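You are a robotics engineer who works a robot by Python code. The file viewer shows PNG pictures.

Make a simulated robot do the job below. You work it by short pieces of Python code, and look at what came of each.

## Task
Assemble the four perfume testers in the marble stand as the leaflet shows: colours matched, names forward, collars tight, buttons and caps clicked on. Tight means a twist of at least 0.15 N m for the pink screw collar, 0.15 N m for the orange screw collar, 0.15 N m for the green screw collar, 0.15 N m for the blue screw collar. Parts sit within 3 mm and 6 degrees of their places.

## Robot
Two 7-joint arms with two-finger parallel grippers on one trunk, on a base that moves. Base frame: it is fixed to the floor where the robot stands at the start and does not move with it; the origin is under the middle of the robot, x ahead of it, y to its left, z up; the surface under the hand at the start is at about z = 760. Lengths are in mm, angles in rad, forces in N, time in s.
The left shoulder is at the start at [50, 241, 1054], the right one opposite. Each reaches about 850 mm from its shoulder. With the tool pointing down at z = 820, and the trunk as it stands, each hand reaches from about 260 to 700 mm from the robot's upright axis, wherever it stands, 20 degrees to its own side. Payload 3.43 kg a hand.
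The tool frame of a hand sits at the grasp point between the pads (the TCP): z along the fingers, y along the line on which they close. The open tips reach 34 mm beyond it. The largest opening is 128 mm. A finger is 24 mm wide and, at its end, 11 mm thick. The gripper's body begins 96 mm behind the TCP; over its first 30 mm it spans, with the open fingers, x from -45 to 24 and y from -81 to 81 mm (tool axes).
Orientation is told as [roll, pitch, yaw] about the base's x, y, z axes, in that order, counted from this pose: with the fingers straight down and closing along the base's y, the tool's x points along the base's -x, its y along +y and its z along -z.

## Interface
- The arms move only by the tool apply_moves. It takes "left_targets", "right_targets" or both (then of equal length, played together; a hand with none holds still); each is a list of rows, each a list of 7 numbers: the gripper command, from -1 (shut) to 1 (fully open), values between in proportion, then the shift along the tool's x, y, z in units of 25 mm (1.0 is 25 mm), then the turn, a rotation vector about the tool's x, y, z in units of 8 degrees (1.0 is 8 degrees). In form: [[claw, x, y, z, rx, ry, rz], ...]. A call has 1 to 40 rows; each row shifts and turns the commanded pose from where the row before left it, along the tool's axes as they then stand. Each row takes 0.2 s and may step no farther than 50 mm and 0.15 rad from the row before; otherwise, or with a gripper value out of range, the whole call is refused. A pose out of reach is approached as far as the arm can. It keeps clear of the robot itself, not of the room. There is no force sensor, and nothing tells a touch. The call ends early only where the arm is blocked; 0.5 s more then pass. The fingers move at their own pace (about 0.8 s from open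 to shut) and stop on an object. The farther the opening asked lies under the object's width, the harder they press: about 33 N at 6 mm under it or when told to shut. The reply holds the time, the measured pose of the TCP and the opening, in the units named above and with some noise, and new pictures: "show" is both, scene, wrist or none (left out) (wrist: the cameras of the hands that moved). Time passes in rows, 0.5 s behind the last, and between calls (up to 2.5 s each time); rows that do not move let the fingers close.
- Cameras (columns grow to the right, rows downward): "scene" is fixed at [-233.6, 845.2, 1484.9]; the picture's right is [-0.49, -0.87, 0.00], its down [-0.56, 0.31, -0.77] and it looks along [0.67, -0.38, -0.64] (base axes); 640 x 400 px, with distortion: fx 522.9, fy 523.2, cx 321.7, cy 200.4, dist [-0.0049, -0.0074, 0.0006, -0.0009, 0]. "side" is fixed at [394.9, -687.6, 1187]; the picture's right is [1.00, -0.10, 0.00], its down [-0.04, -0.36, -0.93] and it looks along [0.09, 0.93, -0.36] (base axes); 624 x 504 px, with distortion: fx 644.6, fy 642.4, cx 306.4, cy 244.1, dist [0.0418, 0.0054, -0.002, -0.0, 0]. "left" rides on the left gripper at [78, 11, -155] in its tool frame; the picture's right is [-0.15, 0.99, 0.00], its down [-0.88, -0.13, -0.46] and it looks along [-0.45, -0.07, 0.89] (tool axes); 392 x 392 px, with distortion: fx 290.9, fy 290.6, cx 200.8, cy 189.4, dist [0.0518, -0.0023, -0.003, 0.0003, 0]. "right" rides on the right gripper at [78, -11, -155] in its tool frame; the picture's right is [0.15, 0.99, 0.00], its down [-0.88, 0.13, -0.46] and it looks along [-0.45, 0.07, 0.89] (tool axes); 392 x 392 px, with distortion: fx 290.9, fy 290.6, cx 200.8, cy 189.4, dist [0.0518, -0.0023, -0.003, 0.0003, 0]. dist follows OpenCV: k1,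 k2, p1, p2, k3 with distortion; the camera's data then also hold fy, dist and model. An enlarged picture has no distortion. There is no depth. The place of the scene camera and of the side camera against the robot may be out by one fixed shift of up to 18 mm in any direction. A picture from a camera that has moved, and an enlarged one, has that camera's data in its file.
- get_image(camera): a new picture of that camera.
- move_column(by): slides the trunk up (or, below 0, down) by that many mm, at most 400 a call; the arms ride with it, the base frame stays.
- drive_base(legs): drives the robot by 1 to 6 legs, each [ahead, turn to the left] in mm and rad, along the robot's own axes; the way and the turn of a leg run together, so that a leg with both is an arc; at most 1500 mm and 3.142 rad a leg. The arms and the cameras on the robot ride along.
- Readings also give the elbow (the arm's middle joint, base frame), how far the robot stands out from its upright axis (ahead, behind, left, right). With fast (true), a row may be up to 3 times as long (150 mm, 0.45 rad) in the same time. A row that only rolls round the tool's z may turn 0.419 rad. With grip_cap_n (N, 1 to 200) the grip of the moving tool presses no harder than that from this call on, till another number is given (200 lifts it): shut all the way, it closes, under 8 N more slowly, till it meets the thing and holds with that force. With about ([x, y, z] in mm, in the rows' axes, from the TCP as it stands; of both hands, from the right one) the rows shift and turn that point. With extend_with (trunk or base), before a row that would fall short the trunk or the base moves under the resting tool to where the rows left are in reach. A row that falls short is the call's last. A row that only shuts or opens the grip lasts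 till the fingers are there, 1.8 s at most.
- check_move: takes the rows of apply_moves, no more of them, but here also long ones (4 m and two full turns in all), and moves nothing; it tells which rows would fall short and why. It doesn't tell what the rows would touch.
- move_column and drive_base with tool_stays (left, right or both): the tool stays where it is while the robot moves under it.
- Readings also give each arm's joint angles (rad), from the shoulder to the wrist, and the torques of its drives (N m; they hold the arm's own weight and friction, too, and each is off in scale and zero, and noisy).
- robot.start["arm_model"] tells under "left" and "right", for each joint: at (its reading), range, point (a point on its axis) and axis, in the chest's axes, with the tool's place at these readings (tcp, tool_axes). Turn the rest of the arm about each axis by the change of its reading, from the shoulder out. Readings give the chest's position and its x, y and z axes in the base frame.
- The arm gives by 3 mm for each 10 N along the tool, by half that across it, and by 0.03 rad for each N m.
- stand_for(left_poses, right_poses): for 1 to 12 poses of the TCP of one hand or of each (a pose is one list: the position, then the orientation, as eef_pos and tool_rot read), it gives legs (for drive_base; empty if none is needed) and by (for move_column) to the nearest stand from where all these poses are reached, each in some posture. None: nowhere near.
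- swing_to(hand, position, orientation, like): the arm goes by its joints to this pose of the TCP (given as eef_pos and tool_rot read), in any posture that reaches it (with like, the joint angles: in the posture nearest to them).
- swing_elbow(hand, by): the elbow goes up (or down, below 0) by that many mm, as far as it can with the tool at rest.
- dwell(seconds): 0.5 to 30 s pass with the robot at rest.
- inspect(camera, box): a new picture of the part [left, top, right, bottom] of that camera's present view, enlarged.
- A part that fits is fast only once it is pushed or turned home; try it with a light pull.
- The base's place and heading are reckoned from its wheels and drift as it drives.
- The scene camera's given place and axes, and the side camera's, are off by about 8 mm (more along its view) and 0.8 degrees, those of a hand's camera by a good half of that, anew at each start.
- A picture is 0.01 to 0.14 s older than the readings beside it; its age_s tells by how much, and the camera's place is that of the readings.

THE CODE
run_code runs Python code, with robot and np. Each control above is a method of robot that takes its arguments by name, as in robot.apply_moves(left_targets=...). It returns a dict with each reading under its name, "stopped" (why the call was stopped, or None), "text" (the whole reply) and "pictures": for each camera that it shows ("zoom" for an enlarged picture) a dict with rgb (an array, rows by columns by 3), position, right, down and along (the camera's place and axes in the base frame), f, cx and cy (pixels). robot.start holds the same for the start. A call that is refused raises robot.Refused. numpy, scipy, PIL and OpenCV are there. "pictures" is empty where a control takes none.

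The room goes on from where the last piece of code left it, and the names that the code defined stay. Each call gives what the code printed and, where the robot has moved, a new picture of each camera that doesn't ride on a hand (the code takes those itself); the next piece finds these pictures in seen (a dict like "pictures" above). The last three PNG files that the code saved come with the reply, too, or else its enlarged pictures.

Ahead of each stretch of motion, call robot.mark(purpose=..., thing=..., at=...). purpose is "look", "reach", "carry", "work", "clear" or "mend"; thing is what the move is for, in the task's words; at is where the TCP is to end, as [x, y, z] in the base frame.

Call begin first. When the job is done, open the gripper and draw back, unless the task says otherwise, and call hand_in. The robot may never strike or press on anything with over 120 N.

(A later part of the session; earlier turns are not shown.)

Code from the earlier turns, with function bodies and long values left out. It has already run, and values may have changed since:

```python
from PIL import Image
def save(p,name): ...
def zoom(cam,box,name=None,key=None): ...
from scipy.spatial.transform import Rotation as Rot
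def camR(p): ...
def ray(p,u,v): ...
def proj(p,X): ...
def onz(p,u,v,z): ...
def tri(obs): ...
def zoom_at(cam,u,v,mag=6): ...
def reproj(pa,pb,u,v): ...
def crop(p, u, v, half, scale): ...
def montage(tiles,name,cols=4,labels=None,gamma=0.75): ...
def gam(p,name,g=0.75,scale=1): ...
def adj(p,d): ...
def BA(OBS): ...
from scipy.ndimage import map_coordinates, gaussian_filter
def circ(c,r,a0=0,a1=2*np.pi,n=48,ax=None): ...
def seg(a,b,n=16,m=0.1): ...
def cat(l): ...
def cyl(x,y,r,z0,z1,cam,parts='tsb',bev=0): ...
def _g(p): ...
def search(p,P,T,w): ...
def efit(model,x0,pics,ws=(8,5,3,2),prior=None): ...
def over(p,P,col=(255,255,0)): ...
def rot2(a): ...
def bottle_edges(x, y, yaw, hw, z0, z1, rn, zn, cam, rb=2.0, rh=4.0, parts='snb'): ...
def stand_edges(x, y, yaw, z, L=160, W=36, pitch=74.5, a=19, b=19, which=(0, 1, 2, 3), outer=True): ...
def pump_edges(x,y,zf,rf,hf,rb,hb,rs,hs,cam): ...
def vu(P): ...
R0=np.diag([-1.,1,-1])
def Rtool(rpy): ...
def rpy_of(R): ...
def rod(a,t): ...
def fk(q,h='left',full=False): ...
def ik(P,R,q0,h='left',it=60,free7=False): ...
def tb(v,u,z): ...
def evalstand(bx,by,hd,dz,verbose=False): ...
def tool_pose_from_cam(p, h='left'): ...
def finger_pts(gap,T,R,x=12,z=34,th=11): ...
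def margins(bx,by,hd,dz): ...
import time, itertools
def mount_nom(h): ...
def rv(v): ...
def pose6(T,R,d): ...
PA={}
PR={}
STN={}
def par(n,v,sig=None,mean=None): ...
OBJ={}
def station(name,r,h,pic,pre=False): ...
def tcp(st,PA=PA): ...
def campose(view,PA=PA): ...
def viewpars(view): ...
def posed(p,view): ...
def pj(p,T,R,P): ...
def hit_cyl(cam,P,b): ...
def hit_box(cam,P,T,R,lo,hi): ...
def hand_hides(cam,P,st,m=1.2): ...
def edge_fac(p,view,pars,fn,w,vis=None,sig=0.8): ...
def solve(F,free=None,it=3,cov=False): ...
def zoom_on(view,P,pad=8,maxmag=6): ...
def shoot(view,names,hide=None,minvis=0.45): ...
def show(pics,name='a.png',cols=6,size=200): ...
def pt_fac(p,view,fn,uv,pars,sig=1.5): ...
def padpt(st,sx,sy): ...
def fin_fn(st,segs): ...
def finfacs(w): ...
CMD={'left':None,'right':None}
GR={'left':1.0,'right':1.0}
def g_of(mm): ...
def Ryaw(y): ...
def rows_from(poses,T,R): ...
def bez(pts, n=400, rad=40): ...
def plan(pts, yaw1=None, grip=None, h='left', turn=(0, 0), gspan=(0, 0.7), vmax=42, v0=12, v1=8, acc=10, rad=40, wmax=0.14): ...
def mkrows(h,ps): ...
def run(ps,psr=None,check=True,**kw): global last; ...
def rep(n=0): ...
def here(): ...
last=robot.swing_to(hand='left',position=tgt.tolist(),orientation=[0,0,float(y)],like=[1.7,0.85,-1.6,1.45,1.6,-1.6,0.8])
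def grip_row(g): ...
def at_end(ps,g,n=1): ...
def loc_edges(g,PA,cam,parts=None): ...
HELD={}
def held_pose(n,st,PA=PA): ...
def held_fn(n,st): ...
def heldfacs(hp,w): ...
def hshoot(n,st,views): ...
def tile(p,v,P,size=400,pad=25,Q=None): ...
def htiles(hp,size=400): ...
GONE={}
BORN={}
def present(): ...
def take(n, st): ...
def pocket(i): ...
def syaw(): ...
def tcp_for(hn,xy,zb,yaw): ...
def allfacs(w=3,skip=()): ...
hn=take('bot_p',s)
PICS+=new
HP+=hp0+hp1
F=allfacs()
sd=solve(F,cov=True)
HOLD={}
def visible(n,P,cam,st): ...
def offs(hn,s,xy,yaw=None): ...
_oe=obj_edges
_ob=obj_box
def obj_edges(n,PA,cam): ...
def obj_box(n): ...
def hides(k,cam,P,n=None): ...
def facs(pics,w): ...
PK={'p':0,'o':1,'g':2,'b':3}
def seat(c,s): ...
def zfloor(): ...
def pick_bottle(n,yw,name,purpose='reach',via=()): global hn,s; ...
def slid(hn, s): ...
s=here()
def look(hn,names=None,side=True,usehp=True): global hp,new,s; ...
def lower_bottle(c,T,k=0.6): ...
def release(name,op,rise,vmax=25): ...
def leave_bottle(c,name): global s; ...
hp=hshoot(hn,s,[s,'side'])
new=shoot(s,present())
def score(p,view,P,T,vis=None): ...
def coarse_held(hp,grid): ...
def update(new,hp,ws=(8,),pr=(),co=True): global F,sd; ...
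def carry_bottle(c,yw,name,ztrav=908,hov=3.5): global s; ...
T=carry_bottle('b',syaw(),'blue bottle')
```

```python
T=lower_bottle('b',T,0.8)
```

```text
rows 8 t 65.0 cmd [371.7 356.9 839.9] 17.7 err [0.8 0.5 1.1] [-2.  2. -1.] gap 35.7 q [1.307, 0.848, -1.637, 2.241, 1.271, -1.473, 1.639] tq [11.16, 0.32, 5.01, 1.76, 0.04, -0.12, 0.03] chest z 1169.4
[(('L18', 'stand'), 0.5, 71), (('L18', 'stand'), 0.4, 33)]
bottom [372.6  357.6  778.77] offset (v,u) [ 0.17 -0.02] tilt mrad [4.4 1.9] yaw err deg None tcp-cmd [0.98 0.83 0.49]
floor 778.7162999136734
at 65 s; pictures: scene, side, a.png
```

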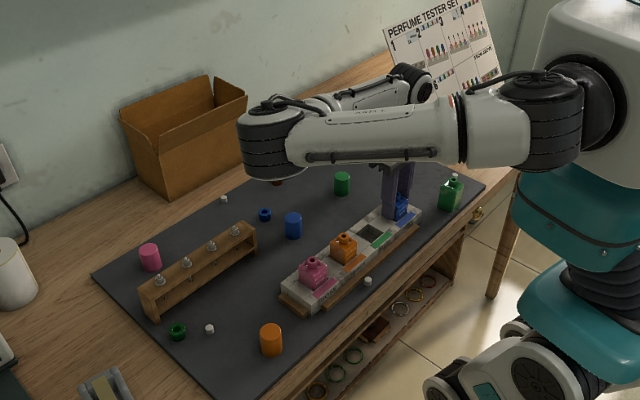

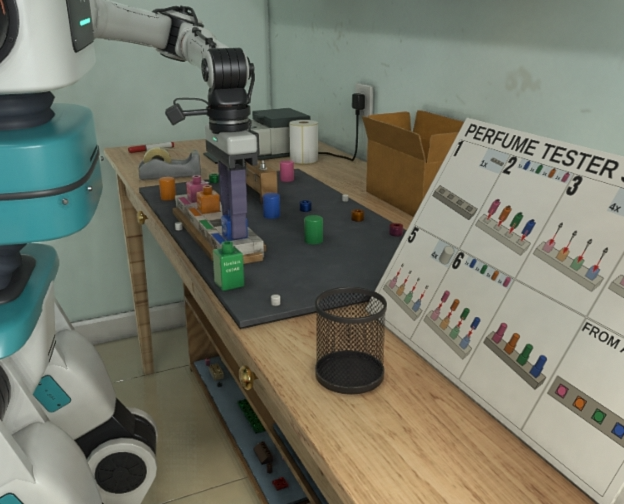

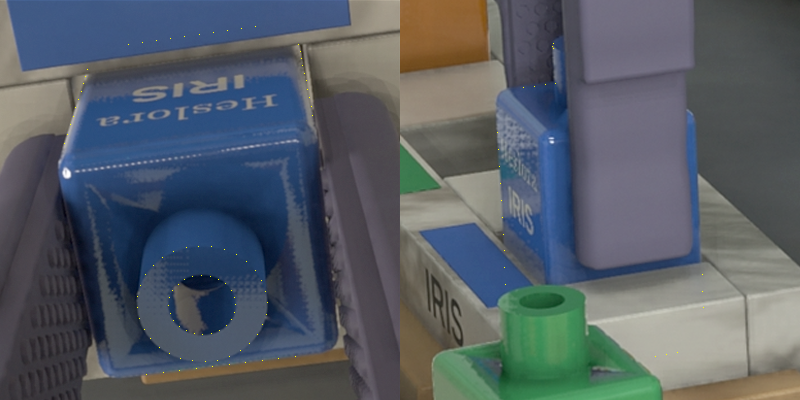

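```python
leave_bottle('b','blue bottle')
print('green name dir',np.degrees(PA['bot_g'][2]/20))
pick_bottle('bot_g',PA['bot_g'][2]/20+np.pi/2,'green bottle')
hp=hshoot(hn,s,[s,'side']); new=shoot(s,present()); update(new,hp,pr=['zm',hn]); montage(htiles(hp),'a.png',2)
```

```text
rows 6 t 67.0 cmd [371.7 356.9 901.9] 17.7 err [1.2 0.2 1.1] [-2.  2. -1.] gap 55.7 q [1.447, 0.859, -1.552, 2.293, 1.463, -1.566, 1.658] tq [10.34, -0.23, 4.67, 0.42, 0.04, -0.06, 0.0] chest z 1168.8
[(('L19', 'bot_g'), 0.5, 115), (('L19', 'but2'), 0.9, 72), (('L19', 'cap_b'), 0.3, 41), (('L19', 'cap_g'), 0.4, 27), (('L19', 'stand'), 0.5, 81), (('L19', 'stand'), 0.5, 68), (('L19', 'stand'), 0.6, 46), (('L19', 'sb_b'), 0.5, 98), (('side', 'sb_b'), 0.3, 89)]
zf [778.7] [0.4]
sb_b [372.7  357.58   6.01] [0.17 0.19 0.13]
seat off [ 0.23 -0.12] -0.48042319920837306
green name dir -68.61418911490244
rows 13 t 70.4 cmd [361.6 223.9 831.1] 21.4 err [1.1 0.6 1. ] [ 0. -5. -3.] gap 34.9 q [1.314, 0.367, -1.688, 2.08, 1.257, -1.51, 2.025] tq [11.75, -0.49, 5.23, 1.64, -0.05, 0.0, -0.04] chest z 1169.6
[(('L20', 'but1'), 0.7, 72), (('L20', 'stand'), 0.4, 27), (('L20', 'h_bot_g'), 0.4, 89), (('side', 'h_bot_g'), 0.3, 44)]
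zm [770.59] [0.4]
h_bot_g [ -1.27  -0.04 -60.85   1.82   2.78  -0.4 ] [0.14 0.1  0.4  1.67 1.81 2.72]
at 70 s; pictures: scene, side, b.png, a.png
```

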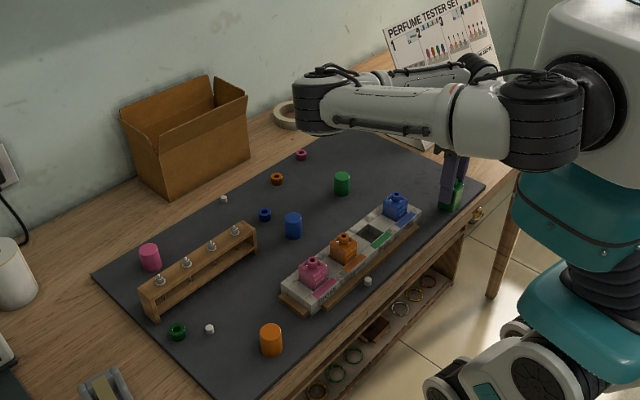

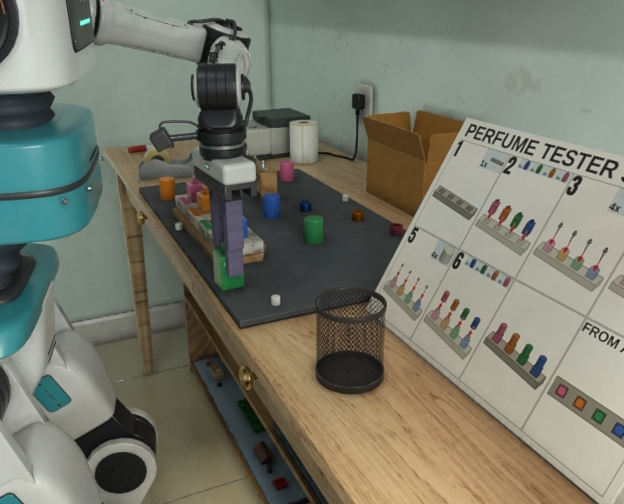

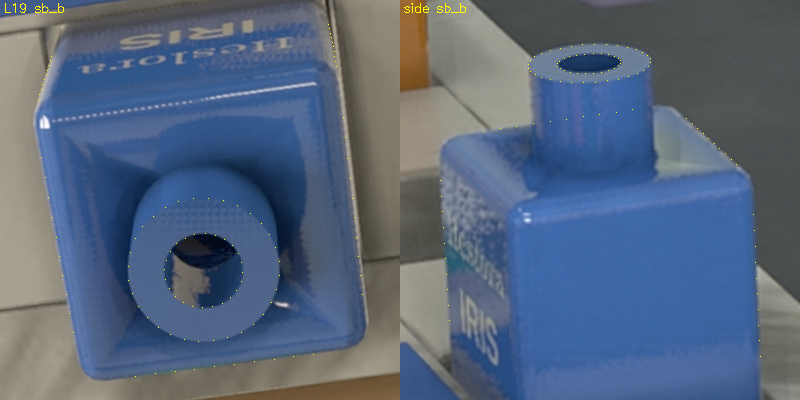

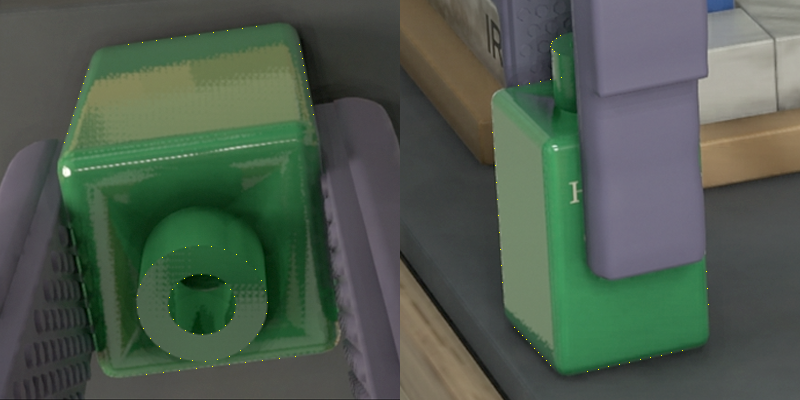

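```python
robot.mark(purpose='carry',thing='green bottle',at=[*pocket(2),839])
run(plan([CMD['left'][0]+[0,0,16]],vmax=6,v0=4,v1=6,acc=3)); s=here(); HOLD[s]=hn
if slid(hn,s)<1 and last['left_finger_gap']>33: T=carry_bottle('g',syaw()-np.pi/2,'green bottle',ztrav=925)
```

```text
rows 4 t 71.6 cmd [361.6 223.9 847.1] 21.4 err [ 0.3  1.1 -0.5] [ 0. -5. -3.] gap 34.9 q [1.339, 0.37, -1.658, 2.101, 1.293, -1.536, 2.033] tq [12.47, -0.22, 5.32, 1.41, 0.09, -0.04, -0.03] chest z 1169.6
slid [-0.1  -0.    0.12] 0.36668273731816625 89
rows 22 t 76.3 cmd [349.2 430.7 865.1] -72.3 err [-0.6 -0.7  0.5] [1. 7. 2.] gap 34.9 q [1.379, 1.148, -1.632, 2.365, 1.344, -1.47, -0.113] tq [8.59, 1.53, 4.53, 1.46, 0.0, -0.02, -0.05] chest z 1167.8
[(('L22', 'but2'), 0.9, 68), (('L22', 'cap_g'), 0.5, 42), (('L22', 'stand'), 0.3, 47), (('L22', 'stand'), 0.2, 29), (('L22', 'sb_o'), 0.7, 85), (('L22', 'h_bot_g'), 0.5, 88), (('side', 'h_bot_g'), 0.5, 77)]
bottom [349.13 432.32 804.45] offset (v,u) [0.51 0.39] tilt mrad [-0.4 -9.2] yaw err deg 0.01 tcp-cmd [ 0.42 -0.13 -0.22]
at 76 s; pictures: scene, side, a.png
```

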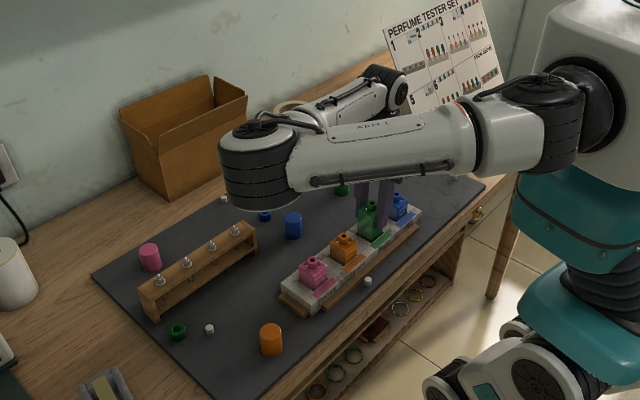

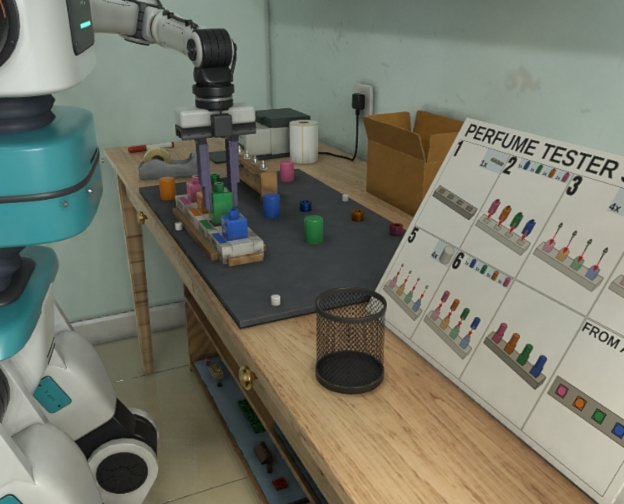

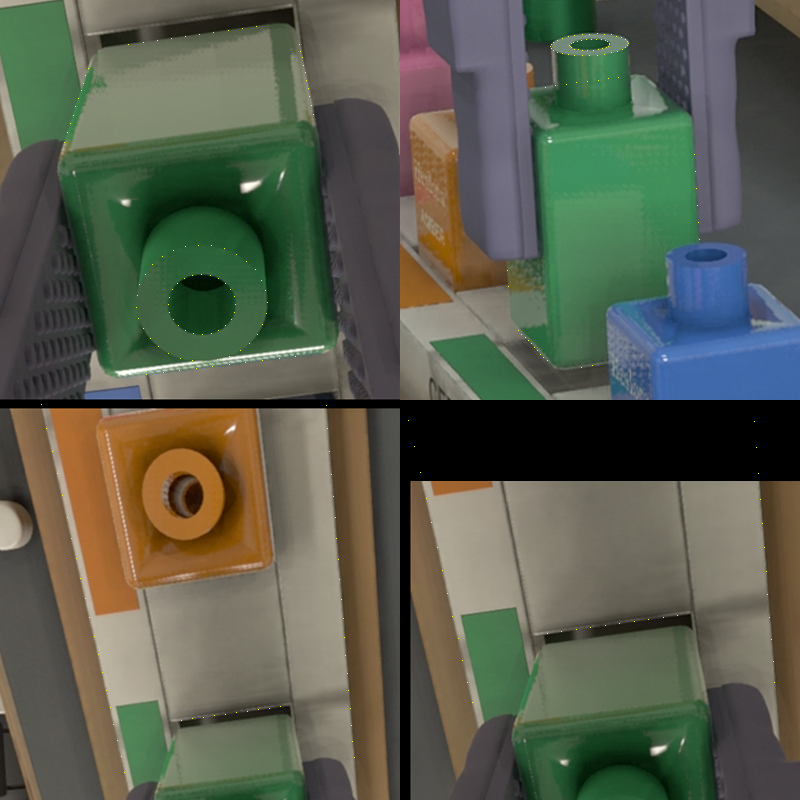

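```python
T=lower_bottle('g',T,0.8)
```

```text
rows 8 t 78.2 cmd [348.9 430.2 839. ] -72.3 err [ 0.9 -0.3  0.3] [1. 7. 2.] gap 34.9 q [1.319, 1.133, -1.665, 2.335, 1.267, -1.422, -0.112] tq [8.71, 1.35, 4.43, 1.6, -0.17, 0.05, 0.06] chest z 1167.8
[(('L23', 'but2'), 0.8, 70), (('L23', 'cap_g'), 0.3, 26), (('L23', 'stand'), 0.4, 46), (('L23', 'stand'), 0.4, 28), (('L23', 'sb_o'), 0.5, 79)]
bottom [349.6  431.91 778.97] offset (v,u) [ 0.81 -0.14] tilt mrad [-0.  -9.2] yaw err deg None tcp-cmd [ 1.2  -0.14  0.36]
floor 778.6496300672552
at 78 s; pictures: scene, side, a.png
```

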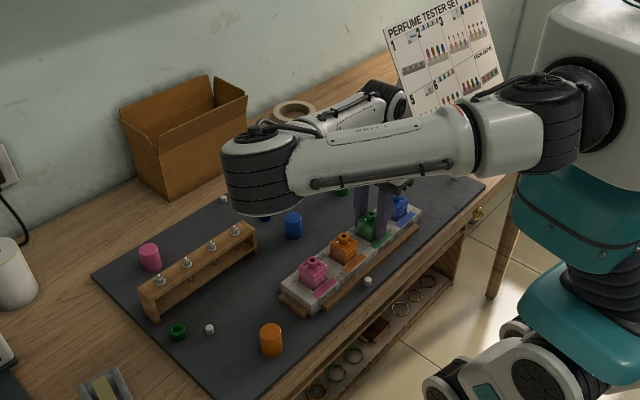

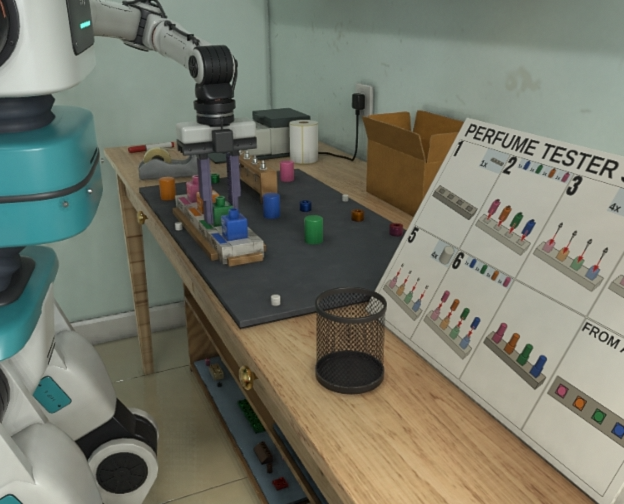

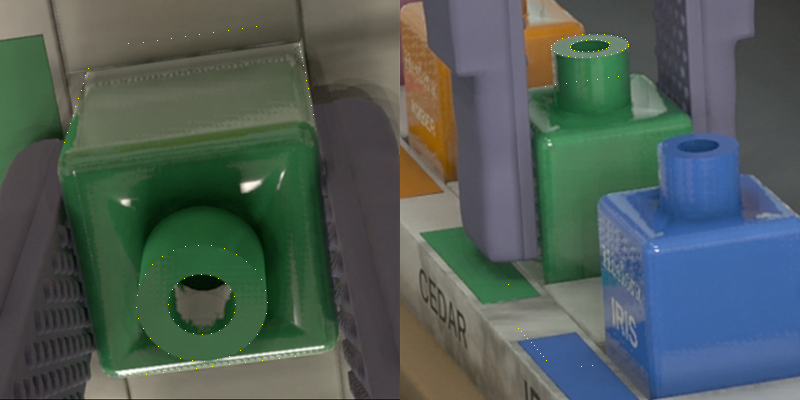

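```python
leave_bottle('g','green bottle')
print(PA['pum'],PA['zm'],PA['fin'])
def zpump(): return PA['zm'][0]+PA['pum'][0]
n='pum4'; tgt=np.r_[PA[n][:2]-[0.6,0.2],zpump()+1.5+1.2+34]; T0=CMD['left'][0]
ps=plan([[*(0.7*T0[:2]+0.3*tgt[:2]),915],[*tgt[:2],915],tgt],syaw(),g_of(32),turn=(0,40),gspan=(0,0.5),rad=24,v0=16,v1=4)
robot.mark(purpose='reach',thing='pump for the blue bottle',at=tgt.tolist())
run(ps); s=here(); new=shoot(s,present(),minvis=0.3); update(new,[],pr=['pum',n,s])
T,R=tcp(s); print('tcp',T,'pump in U',(R@R0).T@(np.r_[PA[n][:2],zpump()]-T))
FP=finger_pts(STN[s]['gap']+1.4,T,R); Q=obj_edges(n,PA,campose(s)[0])[0]
p1=zoom_on(s,np.vstack([Q,FP[FP[:,2]<T[2]-30]])); p2=zoom_on('side',Q); p3=zoom_on('scene',Q)
Q2=np.vstack([Q,FP[FP[:,2]<T[2]-24]])
montage([tile(p1,s,np.vstack([Q,FP]),450,Q=Q2),tile(p2,'side',FP,450,Q=Q2),tile(p3,'scene',FP,450,Q=Q2)],'a.png',3)
```

```text
rows 6 t 80.2 cmd [348.9 430.2 901. ] -72.3 err [-0.9  0.4  0.8] [-5.  1.  2.] gap 56.2 q [1.438, 1.166, -1.548, 2.384, 1.468, -1.541, -0.126] tq [8.3, 0.39, 4.26, 0.38, 0.02, -0.06, 0.0] chest z 1167.8
[(('L24', 'but2'), 0.8, 72), (('L24', 'cap_b'), 0.7, 41), (('L24', 'cap_g'), 0.5, 70), (('L24', 'stand'), 0.4, 52), (('L24', 'stand'), 0.4, 39), (('L24', 'stand'), 0.4, 40), (('L24', 'sb_o'), 0.7, 88), (('L24', 'sb_b'), 0.6, 97), (('L24', 'sb_g'), 0.7, 87), (('side', 'sb_g'), 0.3, 77)]
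zf [778.67] [0.39]
sb_g [349.48 431.64   5.91] [0.14 0.16 0.12]
seat off [ 0.65 -0.35] -0.7738401053241056
[66.61  7.84  1.5   5.97 11.85  1.92 17.81] [770.55] [11.72 34.02  0.85]
rows 16 t 83.7 cmd [437.2 662.4 873.9] 17.7 err [1.9 0.6 1.1] [ 0. -2. -2.] gap 32.1 q [1.34, 1.37, -1.487, 1.688, 1.506, -1.433, 0.545] tq [9.02, 2.59, 5.65, 0.58, -0.05, 0.03, -0.01] chest z 1170.0
[(('L25', 'cap_b'), 0.6, 70), (('L25', 'cap_p'), 0.4, 44), (('L25', 'col_b'), 0.6, 94), (('L25', 'col_o'), 0.6, 52), (('L25', 'pum2'), 0.6, 115), (('L25', 'pum3'), 0.6, 109), (('L25', 'pum4'), 0.6, 114)]
pum [66.57  7.85  1.5   6.   11.94  1.98 17.8 ] [0.11 0.04 0.05 0.02 0.13 0.02 0.12]
pum4 [437.9  662.68] [0.2 0.2]
L25 [-0.13 -0.1   0.56  1.41  0.86  1.33] [0.2  0.2  0.16 0.58 0.62 0.4 ]
tcp [438.09 662.75 874.44] pump in U [ -0.25  -0.09 -37.33]
at 84 s; pictures: scene, side, b.png, a.png
```

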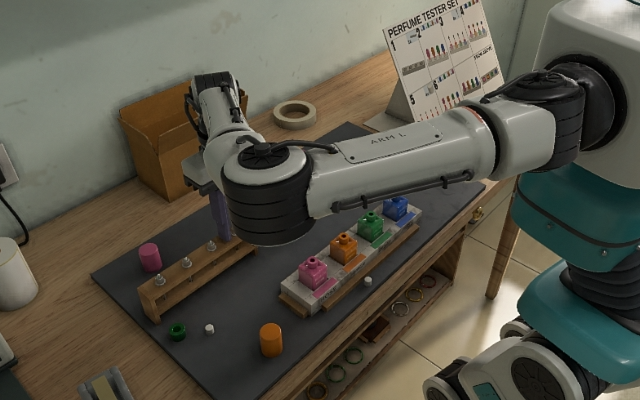

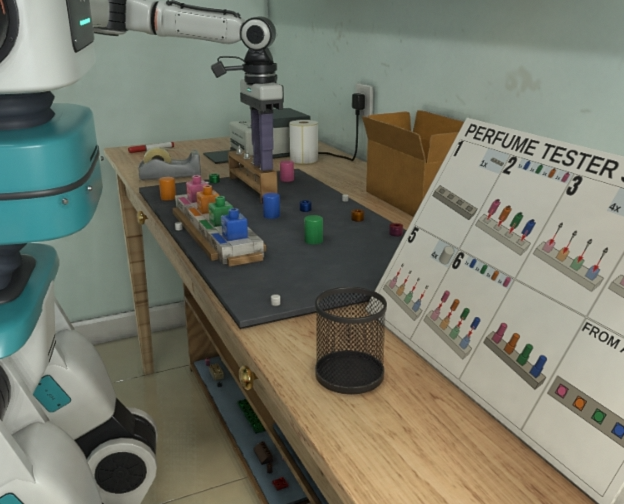

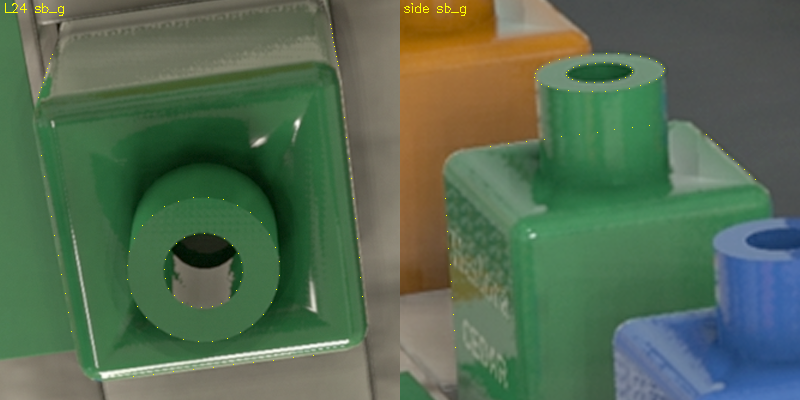

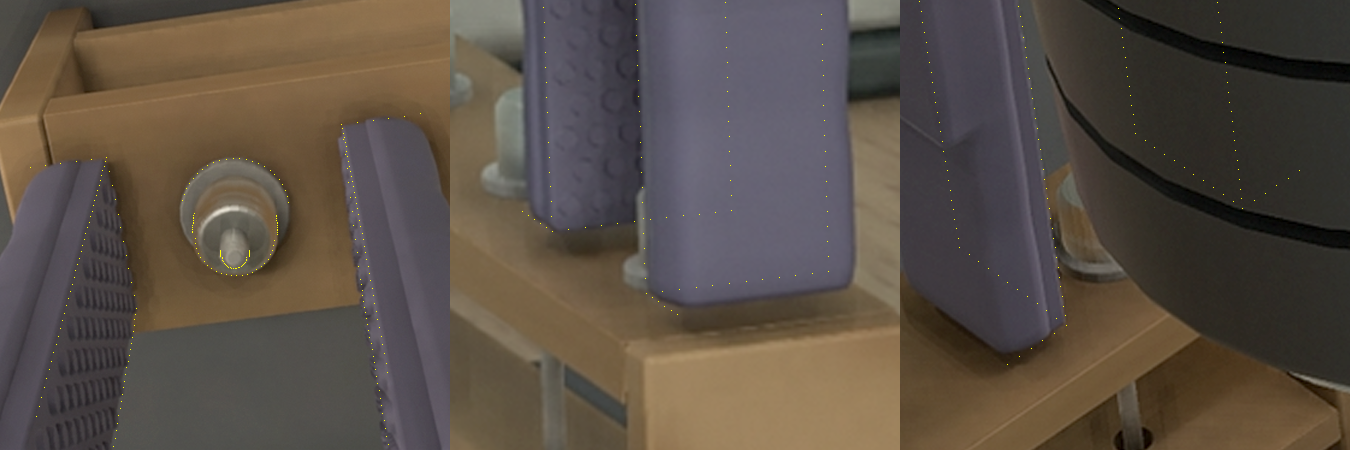

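```python
run(grip_row(-1)*4); s=here(); hn=take(n,s); HOLD[s]=hn
robot.mark(purpose='carry',thing='pump for the blue bottle',at=[*PA['sb_b'][:2],885])
T0=CMD['left'][0]; run(plan([T0+[0,0,78]],vmax=16,v0=4,v1=12,acc=3)); s=here(); HOLD[s]=hn
T,U=held_pose(hn,s); Q=np.array([T+[0,0,20],T-[0,0,66],T+[10,0,0],T-[10,0,0]])
p1=zoom_on(s,Q,12); p2=zoom_on('side',Q); p3=zoom_on('scene',Q)
E=lambda v: np.vstack([held_fn(hn,s)(PA,campose(v)[0])[0]]+[T-[0,0,k] for k in range(0,70,5)])
montage([tile(p,v,E(v),450,Q=Q,pad=50) for p,v in [(p1,s),(p2,'side'),(p3,'scene')]],'a.png',3)
```

```text
rows 4 t 85.1 cmd [437.2 662.4 873.9] 17.7 err [1.9 0.4 1.1] [ 0. -2. -3.] gap 10.3 q [1.339, 1.37, -1.487, 1.688, 1.506, -1.433, 0.545] tq [9.3, 2.13, 5.78, 0.35, 0.0, -0.04, -0.02] chest z 1170.0
rows 8 t 87.1 cmd [437.2 662.4 951.9] 17.7 err [1.1 2.  1.8] [ 0. -2. -3.] gap 10.3 q [1.452, 1.384, -1.375, 1.705, 1.559, -1.651, 0.543] tq [9.26, 0.63, 5.92, 0.15, 0.03, -0.11, -0.01] chest z 1170.0
at 87 s; pictures: scene, side, a.png
```

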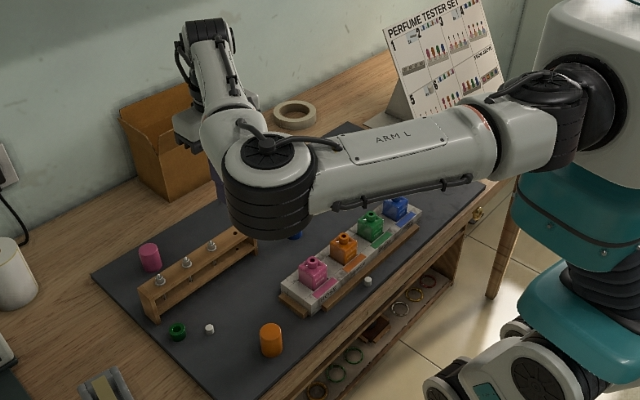

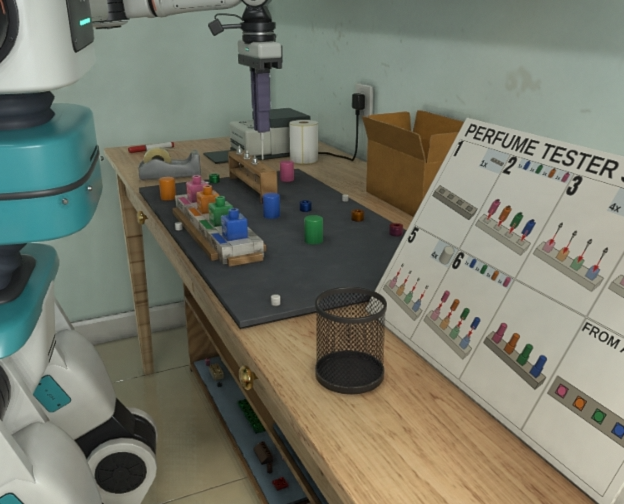

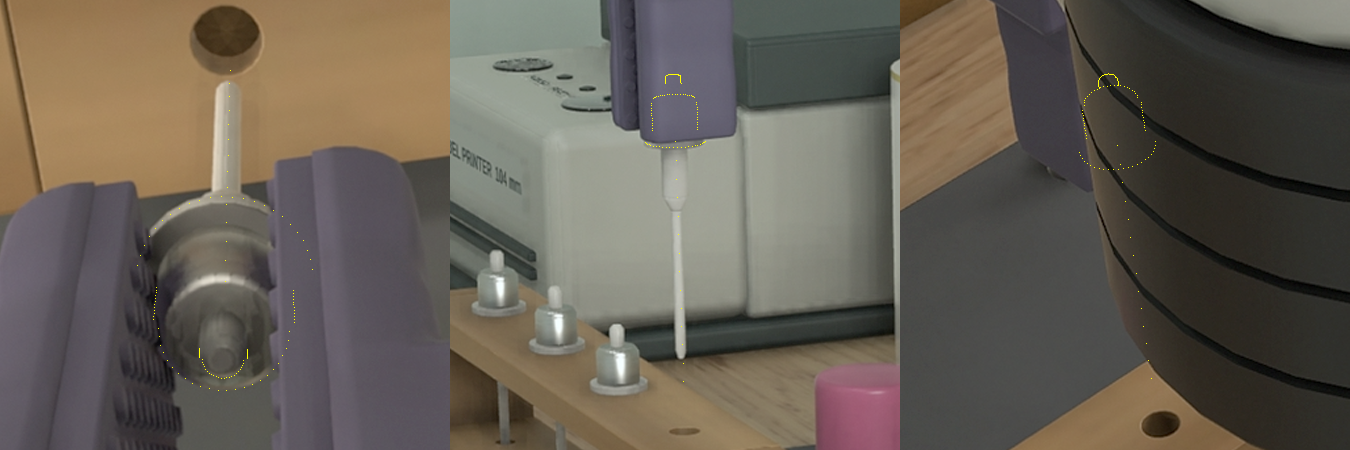

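```python
par('tub',[1.45,3.25,59.5],[.3,.4,2])
_le=loc_edges
def loc_edges(g,PA,cam,parts=None):
    if g!='pum': return _le(g,PA,cam,parts)
    d=PA['pum']; t=PA['tub']
    a=np.arctan2(cam[1],cam[0]); e=np.array([np.cos(a),np.sin(a),0]); f=np.array([-e[1],e[0],0]); view=np.array(cam)-[0,0,-t[2]]; view/=np.linalg.norm(view); dn=np.cross(f,view); dn*=-np.sign(dn[2])
    tip=circ([0,0,-t[2]+t[0]],t[0],-1.0,1.0,8,ax=np.array([dn,f]).T)
    l=[pump_edges(0,0,0,*d[1:],cam),cyl(0,0,t[1],-15,-2,cam,'s'),cyl(0,0,t[0],-40,-18,cam,'s'),cyl(0,0,t[0],-60,-38,cam,'s'),tip]
    return cat(l)
def heldfacs(hp,w):
    F=[]
    for p,v,n,st in hp:
        def vis(P,cam,n=n,st=st):
            ok=visible(None,P,cam,st)
            if HELD[n]=='pum':
                T,U=held_pose(n,st); lo=P[:,2]<T[2]-1; ok&=~(lo&hit_cyl(cam,P,(T[0],T[1],8.6,T[2],T[2]+12)))
            return ok
        f=edge_fac(p,v,[n,HELD[n],st]+(['tub'] if HELD[n]=='pum' else []),held_fn(n,st),w,vis)
        if f: f['tag']=(v,n); F.append(f)
    return F
def tip_of(hn,s):
    T,U=held_pose(hn,s); return T-U[:,2]*PA['tub'][2]
hp=hshoot(hn,s,[s,'side']); new=shoot(s,present(),minvis=0.3)
update(new,hp,pr=['tub',hn,s]); print(tip_of(hn,s)-tcp(s)[0])
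montage(htiles(hp,500),'b.png',2)
def zneck(): return PA['zf'][0]+PA['bot'][3]
def carry_pump(c,hov=4,up=None):
    yw=syaw(); Uy=Rot.from_euler('z',yw).as_matrix(); x=PA[hn]; tipU=x[:3]-rv(x[3:]*1e-3)[:,2]*PA['tub'][2]
    tgt=np.r_[PA['sb_'+c][:2]-[0.8,0.2],zneck()+hov]-Uy@tipU; T0=CMD['left'][0]; zt=tgt[2]+16
    run(plan([[*T0[:2],zt],[*tgt[:2],zt],tgt],yw,rad=14,v0=4 if T0[2]<900 else 12,acc=4 if T0[2]<900 else 8,v1=4))
    look(hn); tp=tip_of(hn,s); T,U=offs(hn,s,PA['sb_'+c][:2]); print('tip',tp,'off',rot2(-syaw())@(tp[:2]-PA['sb_'+c][:2]),'above neck',tp[2]-zneck())
    montage(htiles(hp,500),'a.png',2); return T
T=carry_pump('b')
```

```text
[(('L27', 'cap_b'), 0.6, 72), (('L27', 'cap_p'), 0.5, 72), (('L27', 'col_b'), 0.6, 93), (('L27', 'col_g'), 0.6, 89), (('L27', 'col_o'), 0.7, 93), (('L27', 'pum1'), 0.8, 114), (('L27', 'pum2'), 0.8, 111), (('L27', 'pum3'), 0.9, 108), (('L27', 'h_pum4'), 0.4, 100), (('side', 'h_pum4'), 0.6, 80)]
tub [ 1.41  2.98 58.17] [0.04 0.19 0.7 ]
h_pum4 [ -0.38  -0.08 -37.48  -1.03  -3.1   -0.  ] [0.22 0.07 0.72 1.37 4.72 3.  ]
L27 [-0.68 -0.05  0.4   0.27  0.08  1.46] [0.2  0.21 0.16 0.62 0.62 0.36]
[ -0.04  -0.12 -95.65]
rows 14 t 90.1 cmd [372.1 357.5 947.7] 17.7 err [1.6 1.3 1.8] [-1.  2.  0.] gap 10.3 q [1.538, 0.857, -1.477, 2.295, 1.602, -1.637, 1.662] tq [10.51, 0.18, 4.79, 0.28, -0.03, 0.04, -0.03] chest z 1169.9
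[(('L28', 'but1'), 0.7, 55), (('L28', 'but2'), 0.7, 71), (('L28', 'cap_b'), 0.5, 72), (('L28', 'cap_g'), 0.5, 24), (('L28', 'stand'), 0.7, 48), (('L28', 'stand'), 0.8, 45), (('L28', 'stand'), 0.9, 42), (('L28', 'sb_o'), 0.7, 86), (('L28', 'sb_b'), 0.8, 72), (('L28', 'sb_g'), 0.8, 69), (('L28', 'h_pum4'), 0.5, 113), (('side', 'h_pum4'), 0.6, 80)]
bottom [372.53 357.68 911.07] offset (v,u) [-0.17  0.15] tilt mrad [-0.5  1.6] yaw err deg None tcp-cmd [0.92 0.45 0.87]
tip [372.56 357.58 853.04] off [-0.17  0.05] above neck 4.959170731950735
at 90 s; pictures: scene, side, b.png, a.png
```

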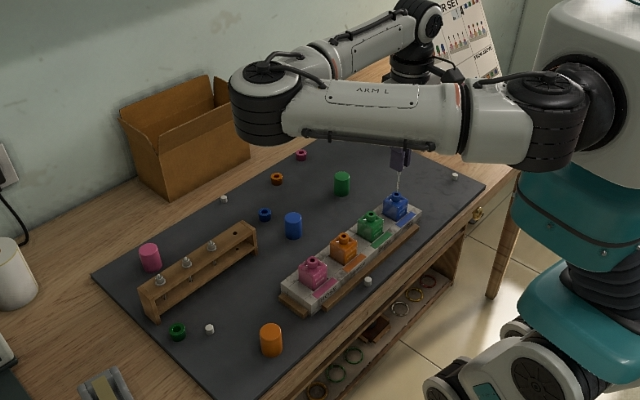

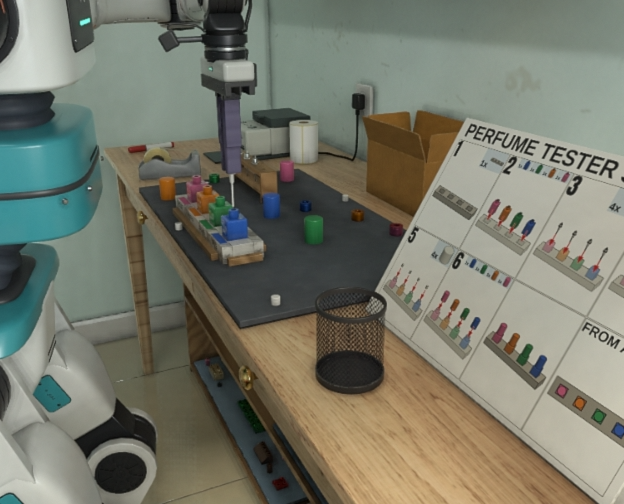

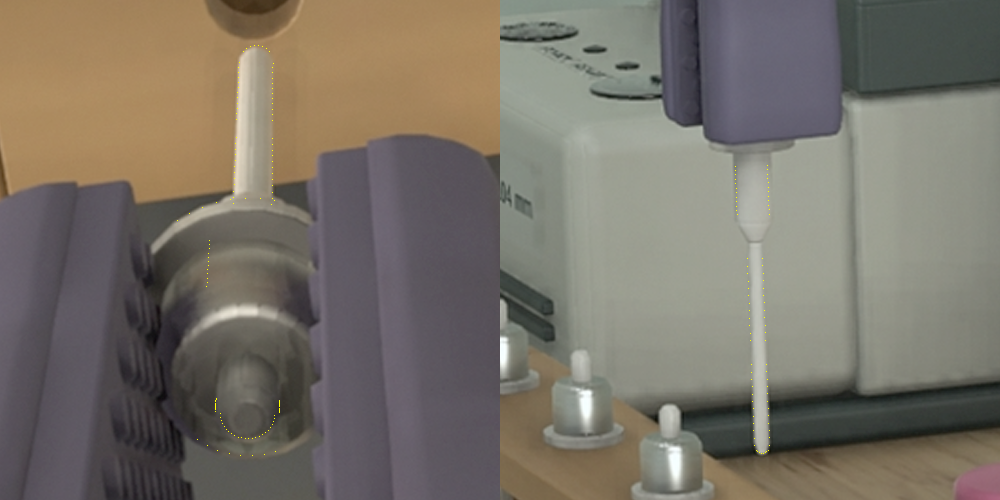

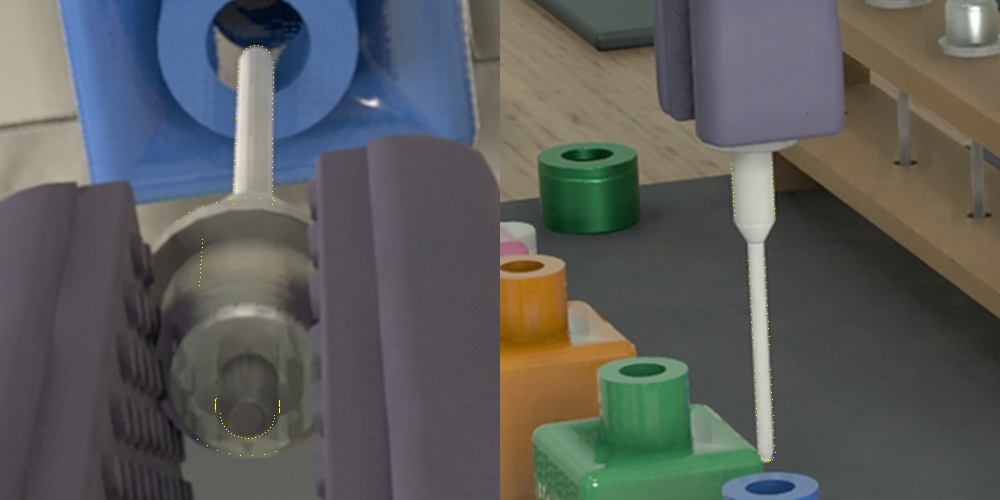

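```python
def lower_pump(c,T,over=1.5):
    T0=CMD['left'][0]; d=0.7*(PA['sb_'+c][:2]-T[:2]); dz=zneck()-over-T[2]
    ps=plan([T0+[*d,-4],T0+[*d,dz+23]],vmax=10,v0=4,v1=7,acc=3,rad=2)
    keep=CMD['left']; CMD['left']=(ps[-1][0],ps[-1][1]); ps+=plan([T0+[*d,dz]],vmax=4.5,v0=7,v1=3,acc=1.5); CMD['left']=keep
    run(ps); look(hn,usehp=False); T,U=offs(hn,s,PA['sb_'+c][:2]); print('flange above neck',T[2]-zneck())
    Q=np.array([T+[0,0,12],T-[0,0,14],T+[12,0,0],T-[12,0,0]]); p2=zoom_on('side',Q); p3=zoom_on('scene',Q)
    E=circ([*PA['sb_'+c][:2],zneck()],8.5)[0]
    montage(htiles(hp[:1],450)+[tile(p2,'side',E,450,Q=Q),tile(p3,'scene',E,450,Q=Q)],'a.png',3); return T
T=lower_pump('b',T)
```

```text
rows 12 t 92.8 cmd [372.2 357.4 883.2] 17.7 err [2.2 1.5 3.1] [-3.  0.  0.] gap 10.3 q [1.421, 0.855, -1.59, 2.278, 1.408, -1.534, 1.651] tq [9.02, -0.07, 3.87, 0.4, -0.11, 0.12, 0.02] chest z 1168.4
[(('L29', 'but2'), 0.8, 45), (('L29', 'cap_b'), 0.3, 32), (('L29', 'stand'), 0.7, 52), (('L29', 'stand'), 0.5, 37), (('L29', 'sb_g'), 0.6, 90)]
bottom [373.8  357.27 847.94] offset (v,u) [ 0.89 -0.67] tilt mrad [-0.3  0.9] yaw err deg None tcp-cmd [1.89 0.06 2.57]
flange above neck -0.1444854348969784
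at 93 s; pictures: scene, side, a.png
```

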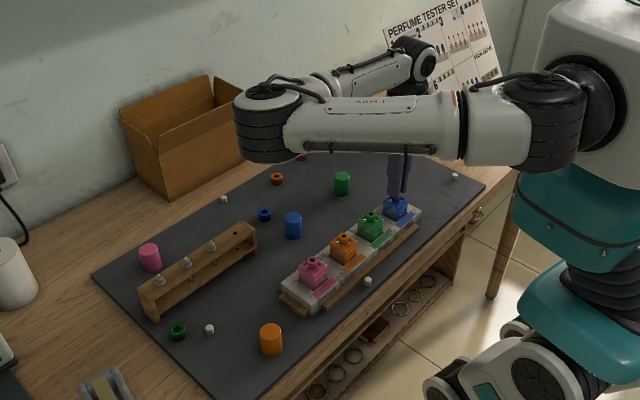

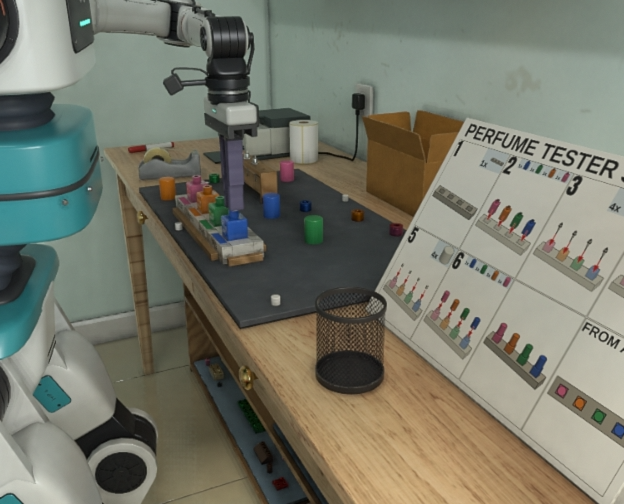

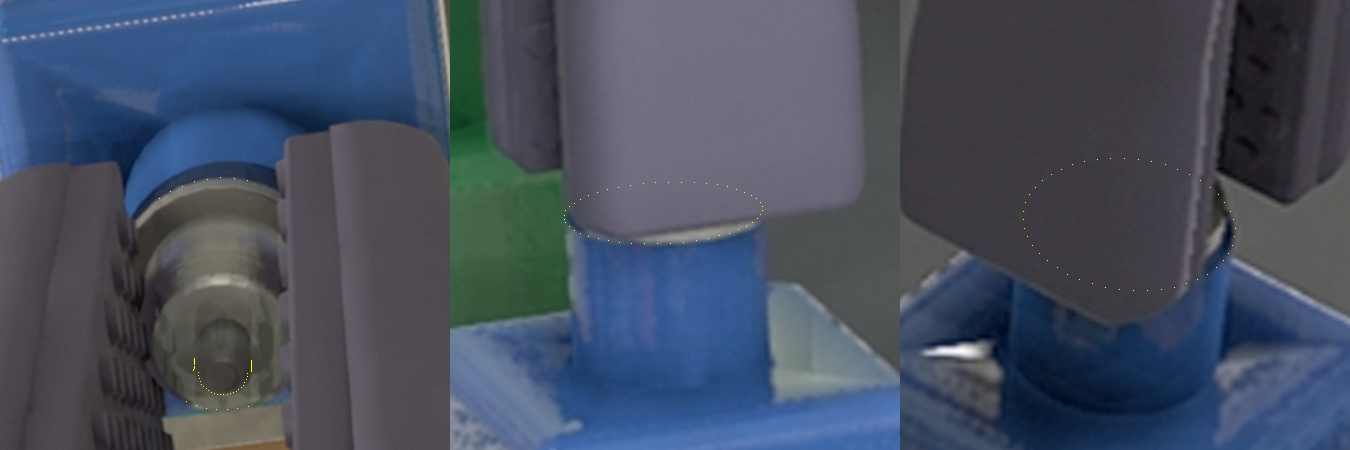

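```python
def renew(n,s,sig=1.0):
    global PICS
    o=n+'@'+s; PA[o]=PA[n].copy(); PR[o]=PR[n]; OBJ[o]=OBJ[n]; GONE[o]=int(s[1:]); BORN[o]=BORN.get(n,-1); BORN[n]=int(s[1:])
    if n in STATE: STATE[o]=STATE[n]
    PICS[:]=[(p,v,o if k==n else k,st) for p,v,k,st in PICS]; par(n,PA[n].copy(),sig)
STATE={}
def obj_edges(n,PA,cam):
    if n[:3]=='sb_':
        d=PA['bot']; x=PA[n]; z=PA['zf'][0]; stt=STATE.get(n,0)
        l=[bottle_edges(x[0],x[1],x[2]/20,d[0],z+22,z+d[1],d[2],z+d[3],cam,rh=d[4],parts='sn' if stt==0 else 's')]
        if stt==1: l.append(cyl(x[0],x[1],d[2],z+d[1],z+d[3],cam,'s'))
        return cat(l)
    if n[:3]=='sp_':
        x=PA[n]; return pump_edges(x[0],x[1],PA['zf'][0]+PA['bot'][3]+x[2],*PA['pum'][1:],cam)
    return _oe(n,PA,cam)
def obj_box(n):
    if n[:3]=='sb_': return PA[n][0],PA[n][1],23,800,PA['zf'][0]+69
    if n[:3]=='sp_': return PA[n][0],PA[n][1],7,zneck(),zneck()+18
    return _ob(n)
def hides(k,cam,P,n=None):
    if OBJ[k]=='bot':
        if n is not None and n[:3] in('sp_','sc_') and n[3]==k[3]: return np.zeros(len(P),bool)
        x=PA[k]; z=PA['zf'][0] if k[:3]=='sb_' else PA['zm'][0]
        return hit_box(cam,P,np.r_[x[:2],z],rv(np.array([0,0,x[2]/20])),[-18.7,-18.7,0],[18.7,18.7,56.5])|hit_cyl(cam,P,(x[0],x[1],9.3,z+56,z+69.5))
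    return hit_cyl(cam,P,obj_box(k))
GLOBAL={'scene','side','m_left','m_right','drift','zm','zf','cap','col','but','bot','std','pum','fin','tub','stand'}
def update(new,hp,ws=(8,),pr=(),co=True,free=()):
    # local solve: the present station, the held part and the named parts; all the rest stays as calibrated
    global sd,F
    PICS.extend(p for p in new if not any(p is q for q in PICS)); HP.extend(p for p in hp if not any(p is q for q in HP))
    fr=set(free)|{p[3] for p in new+hp if p[3]}|{p[2] for p in hp}
    oldh=[p for p in HP if p[2] in fr and not any(p is q for q in hp)]; old=heldfacs(oldh,3)
    old+=facs([p for p in PICS if p[2] in fr and not any(p is q for q in new)],3)
    if hp and co: coarse_held(hp[:1],{0:np.arange(-2.4,2.5,.2),1:np.arange(-.4,.5,.2),2:[-1.5,0,1.5]})
    for w in (14,)+tuple(ws): solve(old+facs(new,w)+heldfacs([p for p in hp if w<10 or p[1] in STN],min(w,5)),free=fr,it=2)
    Fn=facs(new,3)+heldfacs(hp,3); F=old+Fn; sd=solve(F,free=fr,it=2,cov=True)
    print([(f['tag'][0][:2],f['tag'][1],round(f['rms'],1),len(f['w'])) for f in Fn])
    for n in pr: print(n,PA[n],sd.get(n))
def leave_pump(c,name):
    global s,new
    release(name,30,34,16); s=here(); b='sb_'+c; renew(b,s); STATE[b]=1
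    n='sp_'+c; OBJ[n]='pum'; BORN[n]=int(s[1:]); par(n,[*T[:2],0],[2,2,1])
    new=shoot(s,present(),minvis=0.3)+shoot('side',[n,b],s,0.3); update(new,[],free=[n,b],pr=[n,b])
    print('bottle in pocket',rot2(-syaw())@(PA[b][:2]-pocket(PK[c])),'pump on bottle',rot2(-syaw())@(PA[n][:2]-PA[b][:2]))
    show([p for p in new if p[2] in(n,b)],'b.png',cols=4,size=330)
def pick_pump(n,name):
    global s,hn
    tgt=np.r_[PA[n][:2]-[0.8,0.3],zpump()+1.5+1.3+34]; T0=CMD['left'][0]
    ps=plan([[*tgt[:2],T0[2]],tgt],syaw(),None,rad=20,v0=16,v1=4)
    robot.mark(purpose='reach',thing=name,at=tgt.tolist())
    run(at_end(ps,-1,4)); s=here(); hn=take(n,s); HOLD[s]=hn
    new=shoot(s,present(),minvis=0.3); update(new,[]); T,R=tcp(s); x=(R@R0).T@(np.r_[PA[n][:2],zpump()]-T); print('pump in hand',x); par(hn,[x[0],0,x[2],0,0,0],[1,0.15,0.5,5,30,3])
    Q=held_fn(hn,s)(PA,campose(s)[0])[0]; Q=Q[Q[:,2]>zpump()-1]; p=zoom_on(s,Q,25); Image.fromarray(over(posed(p,s),Q)).save('a.png')
leave_pump('b','pump in the blue bottle')
pick_pump('pum3','pump for the green bottle')
```

```text
rows 4 t 94.4 cmd [372.2 357.4 917.2] 17.7 err [0.4 0.2 1.6] [-3. -2.  0.] gap 29.7 q [1.478, 0.86, -1.529, 2.299, 1.504, -1.588, 1.663] tq [10.5, -0.28, 4.67, 0.28, 0.07, -0.06, -0.06] chest z 1168.3
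[('L3', 'but2', 0.9, 72), ('L3', 'cap_b', 0.4, 51), ('L3', 'cap_g', 0.4, 38), ('L3', 'stand', 0.6, 58), ('L3', 'stand', 0.7, 47), ('L3', 'stand', 0.5, 40), ('L3', 'sb_o', 0.4, 22), ('L3', 'sb_b', 0.7, 59), ('L3', 'sb_g', 0.4, 93), ('L3', 'sp_b', 0.6, 114), ('si', 'sp_b', 0.4, 117), ('si', 'sb_b', 0.4, 56)]
sp_b [373.69 357.26   0.06] [0.06 0.07 0.1 ]
sb_b [372.72 357.61   5.92] [0.06 0.06 0.12]
bottle in pocket [ 0.23 -0.12] pump on bottle [ 0.81 -0.62]
rows 18 t 98.9 cmd [421.4 712.  873.9] 17.7 err [ 1.6 -0.   1.4] [-1.  0.  0.] gap 10.3 q [1.306, 1.433, -1.454, 1.593, 1.532, -1.426, 0.386] tq [8.49, 3.06, 5.76, 0.29, 0.04, -0.01, 0.0] chest z 1168.3
[('L3', 'cap_p', 0.3, 32), ('L3', 'col_b', 0.6, 93), ('L3', 'col_g', 0.8, 91), ('L3', 'pum1', 0.5, 114), ('L3', 'pum2', 0.5, 112)]
pump in hand [ -0.36   0.34 -37.19]
at 99 s; pictures: scene, side, b.png, a.png
```

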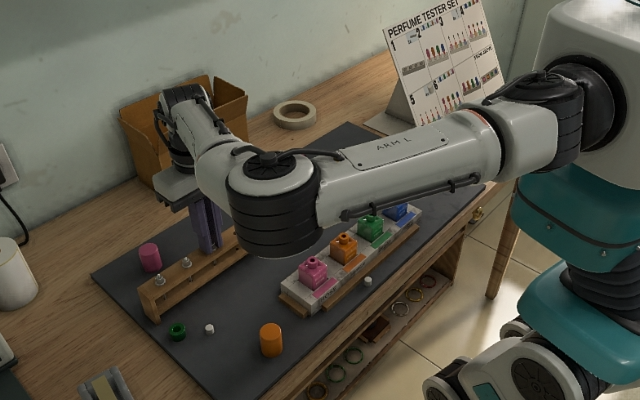

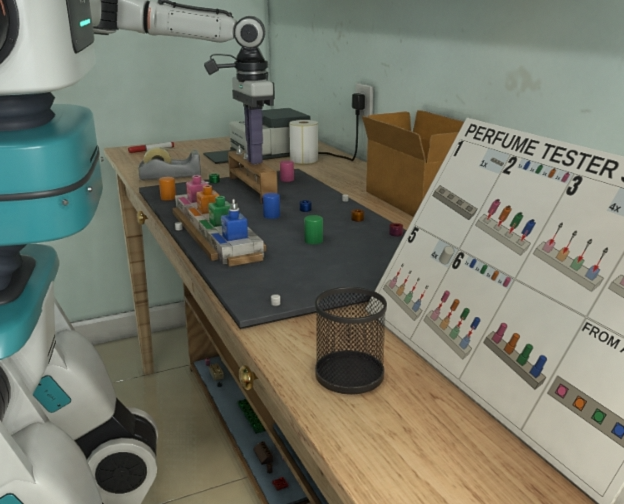

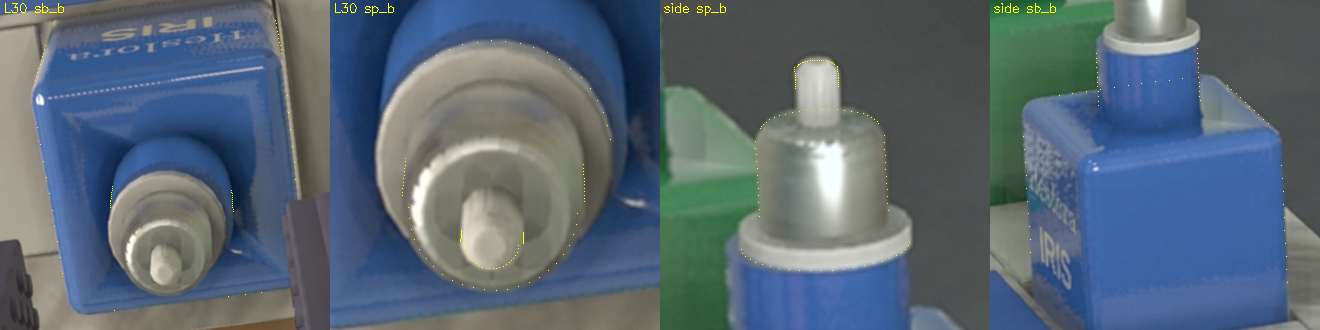

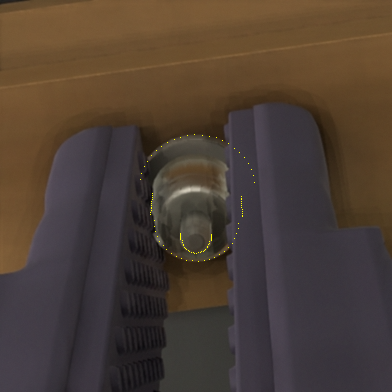

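```python
robot.mark(purpose='carry',thing='pump for the green bottle',at=[*PA['sb_g'][:2],885])
T=carry_pump('g'); print(PA[hn])
```

```text
rows 21 t 103.3 cmd [349.1 431.7 947. ] 17.7 err [0.2 1.1 1.8] [-1.  0.  0.] gap 10.3 q [1.433, 1.164, -1.363, 2.389, 1.593, -1.665, 1.445] tq [7.87, 1.08, 4.39, -0.13, -0.05, 0.06, -0.08] chest z 1170.9
[('L3', 'but2', 1.1, 72), ('L3', 'cap_b', 0.4, 72), ('L3', 'stand', 0.6, 49), ('L3', 'stand', 0.4, 45), ('L3', 'stand', 0.5, 34), ('L3', 'stand', 0.3, 62), ('L3', 'sb_p', 0.4, 79), ('L3', 'sb_o', 0.4, 94), ('L3', 'sb_b', 0.4, 50), ('L3', 'sb_g', 0.5, 86), ('L3', 'sp_b', 0.5, 109), ('L3', 'h_pum3', 0.5, 105), ('si', 'h_pum3', 0.3, 80)]
bottom [349.8  432.01 910.1 ] offset (v,u) [0.27 0.13] tilt mrad [-3.1  7.3] yaw err deg None tcp-cmd [1.02 0.59 0.57]
tip [349.97 431.58 852.38] off [ 0.31 -0.32] above neck 4.299180186668764
[ -0.35  -0.15 -37.46  -7.31  -2.16  -0.  ]
at 103 s; pictures: scene, side, a.png
```

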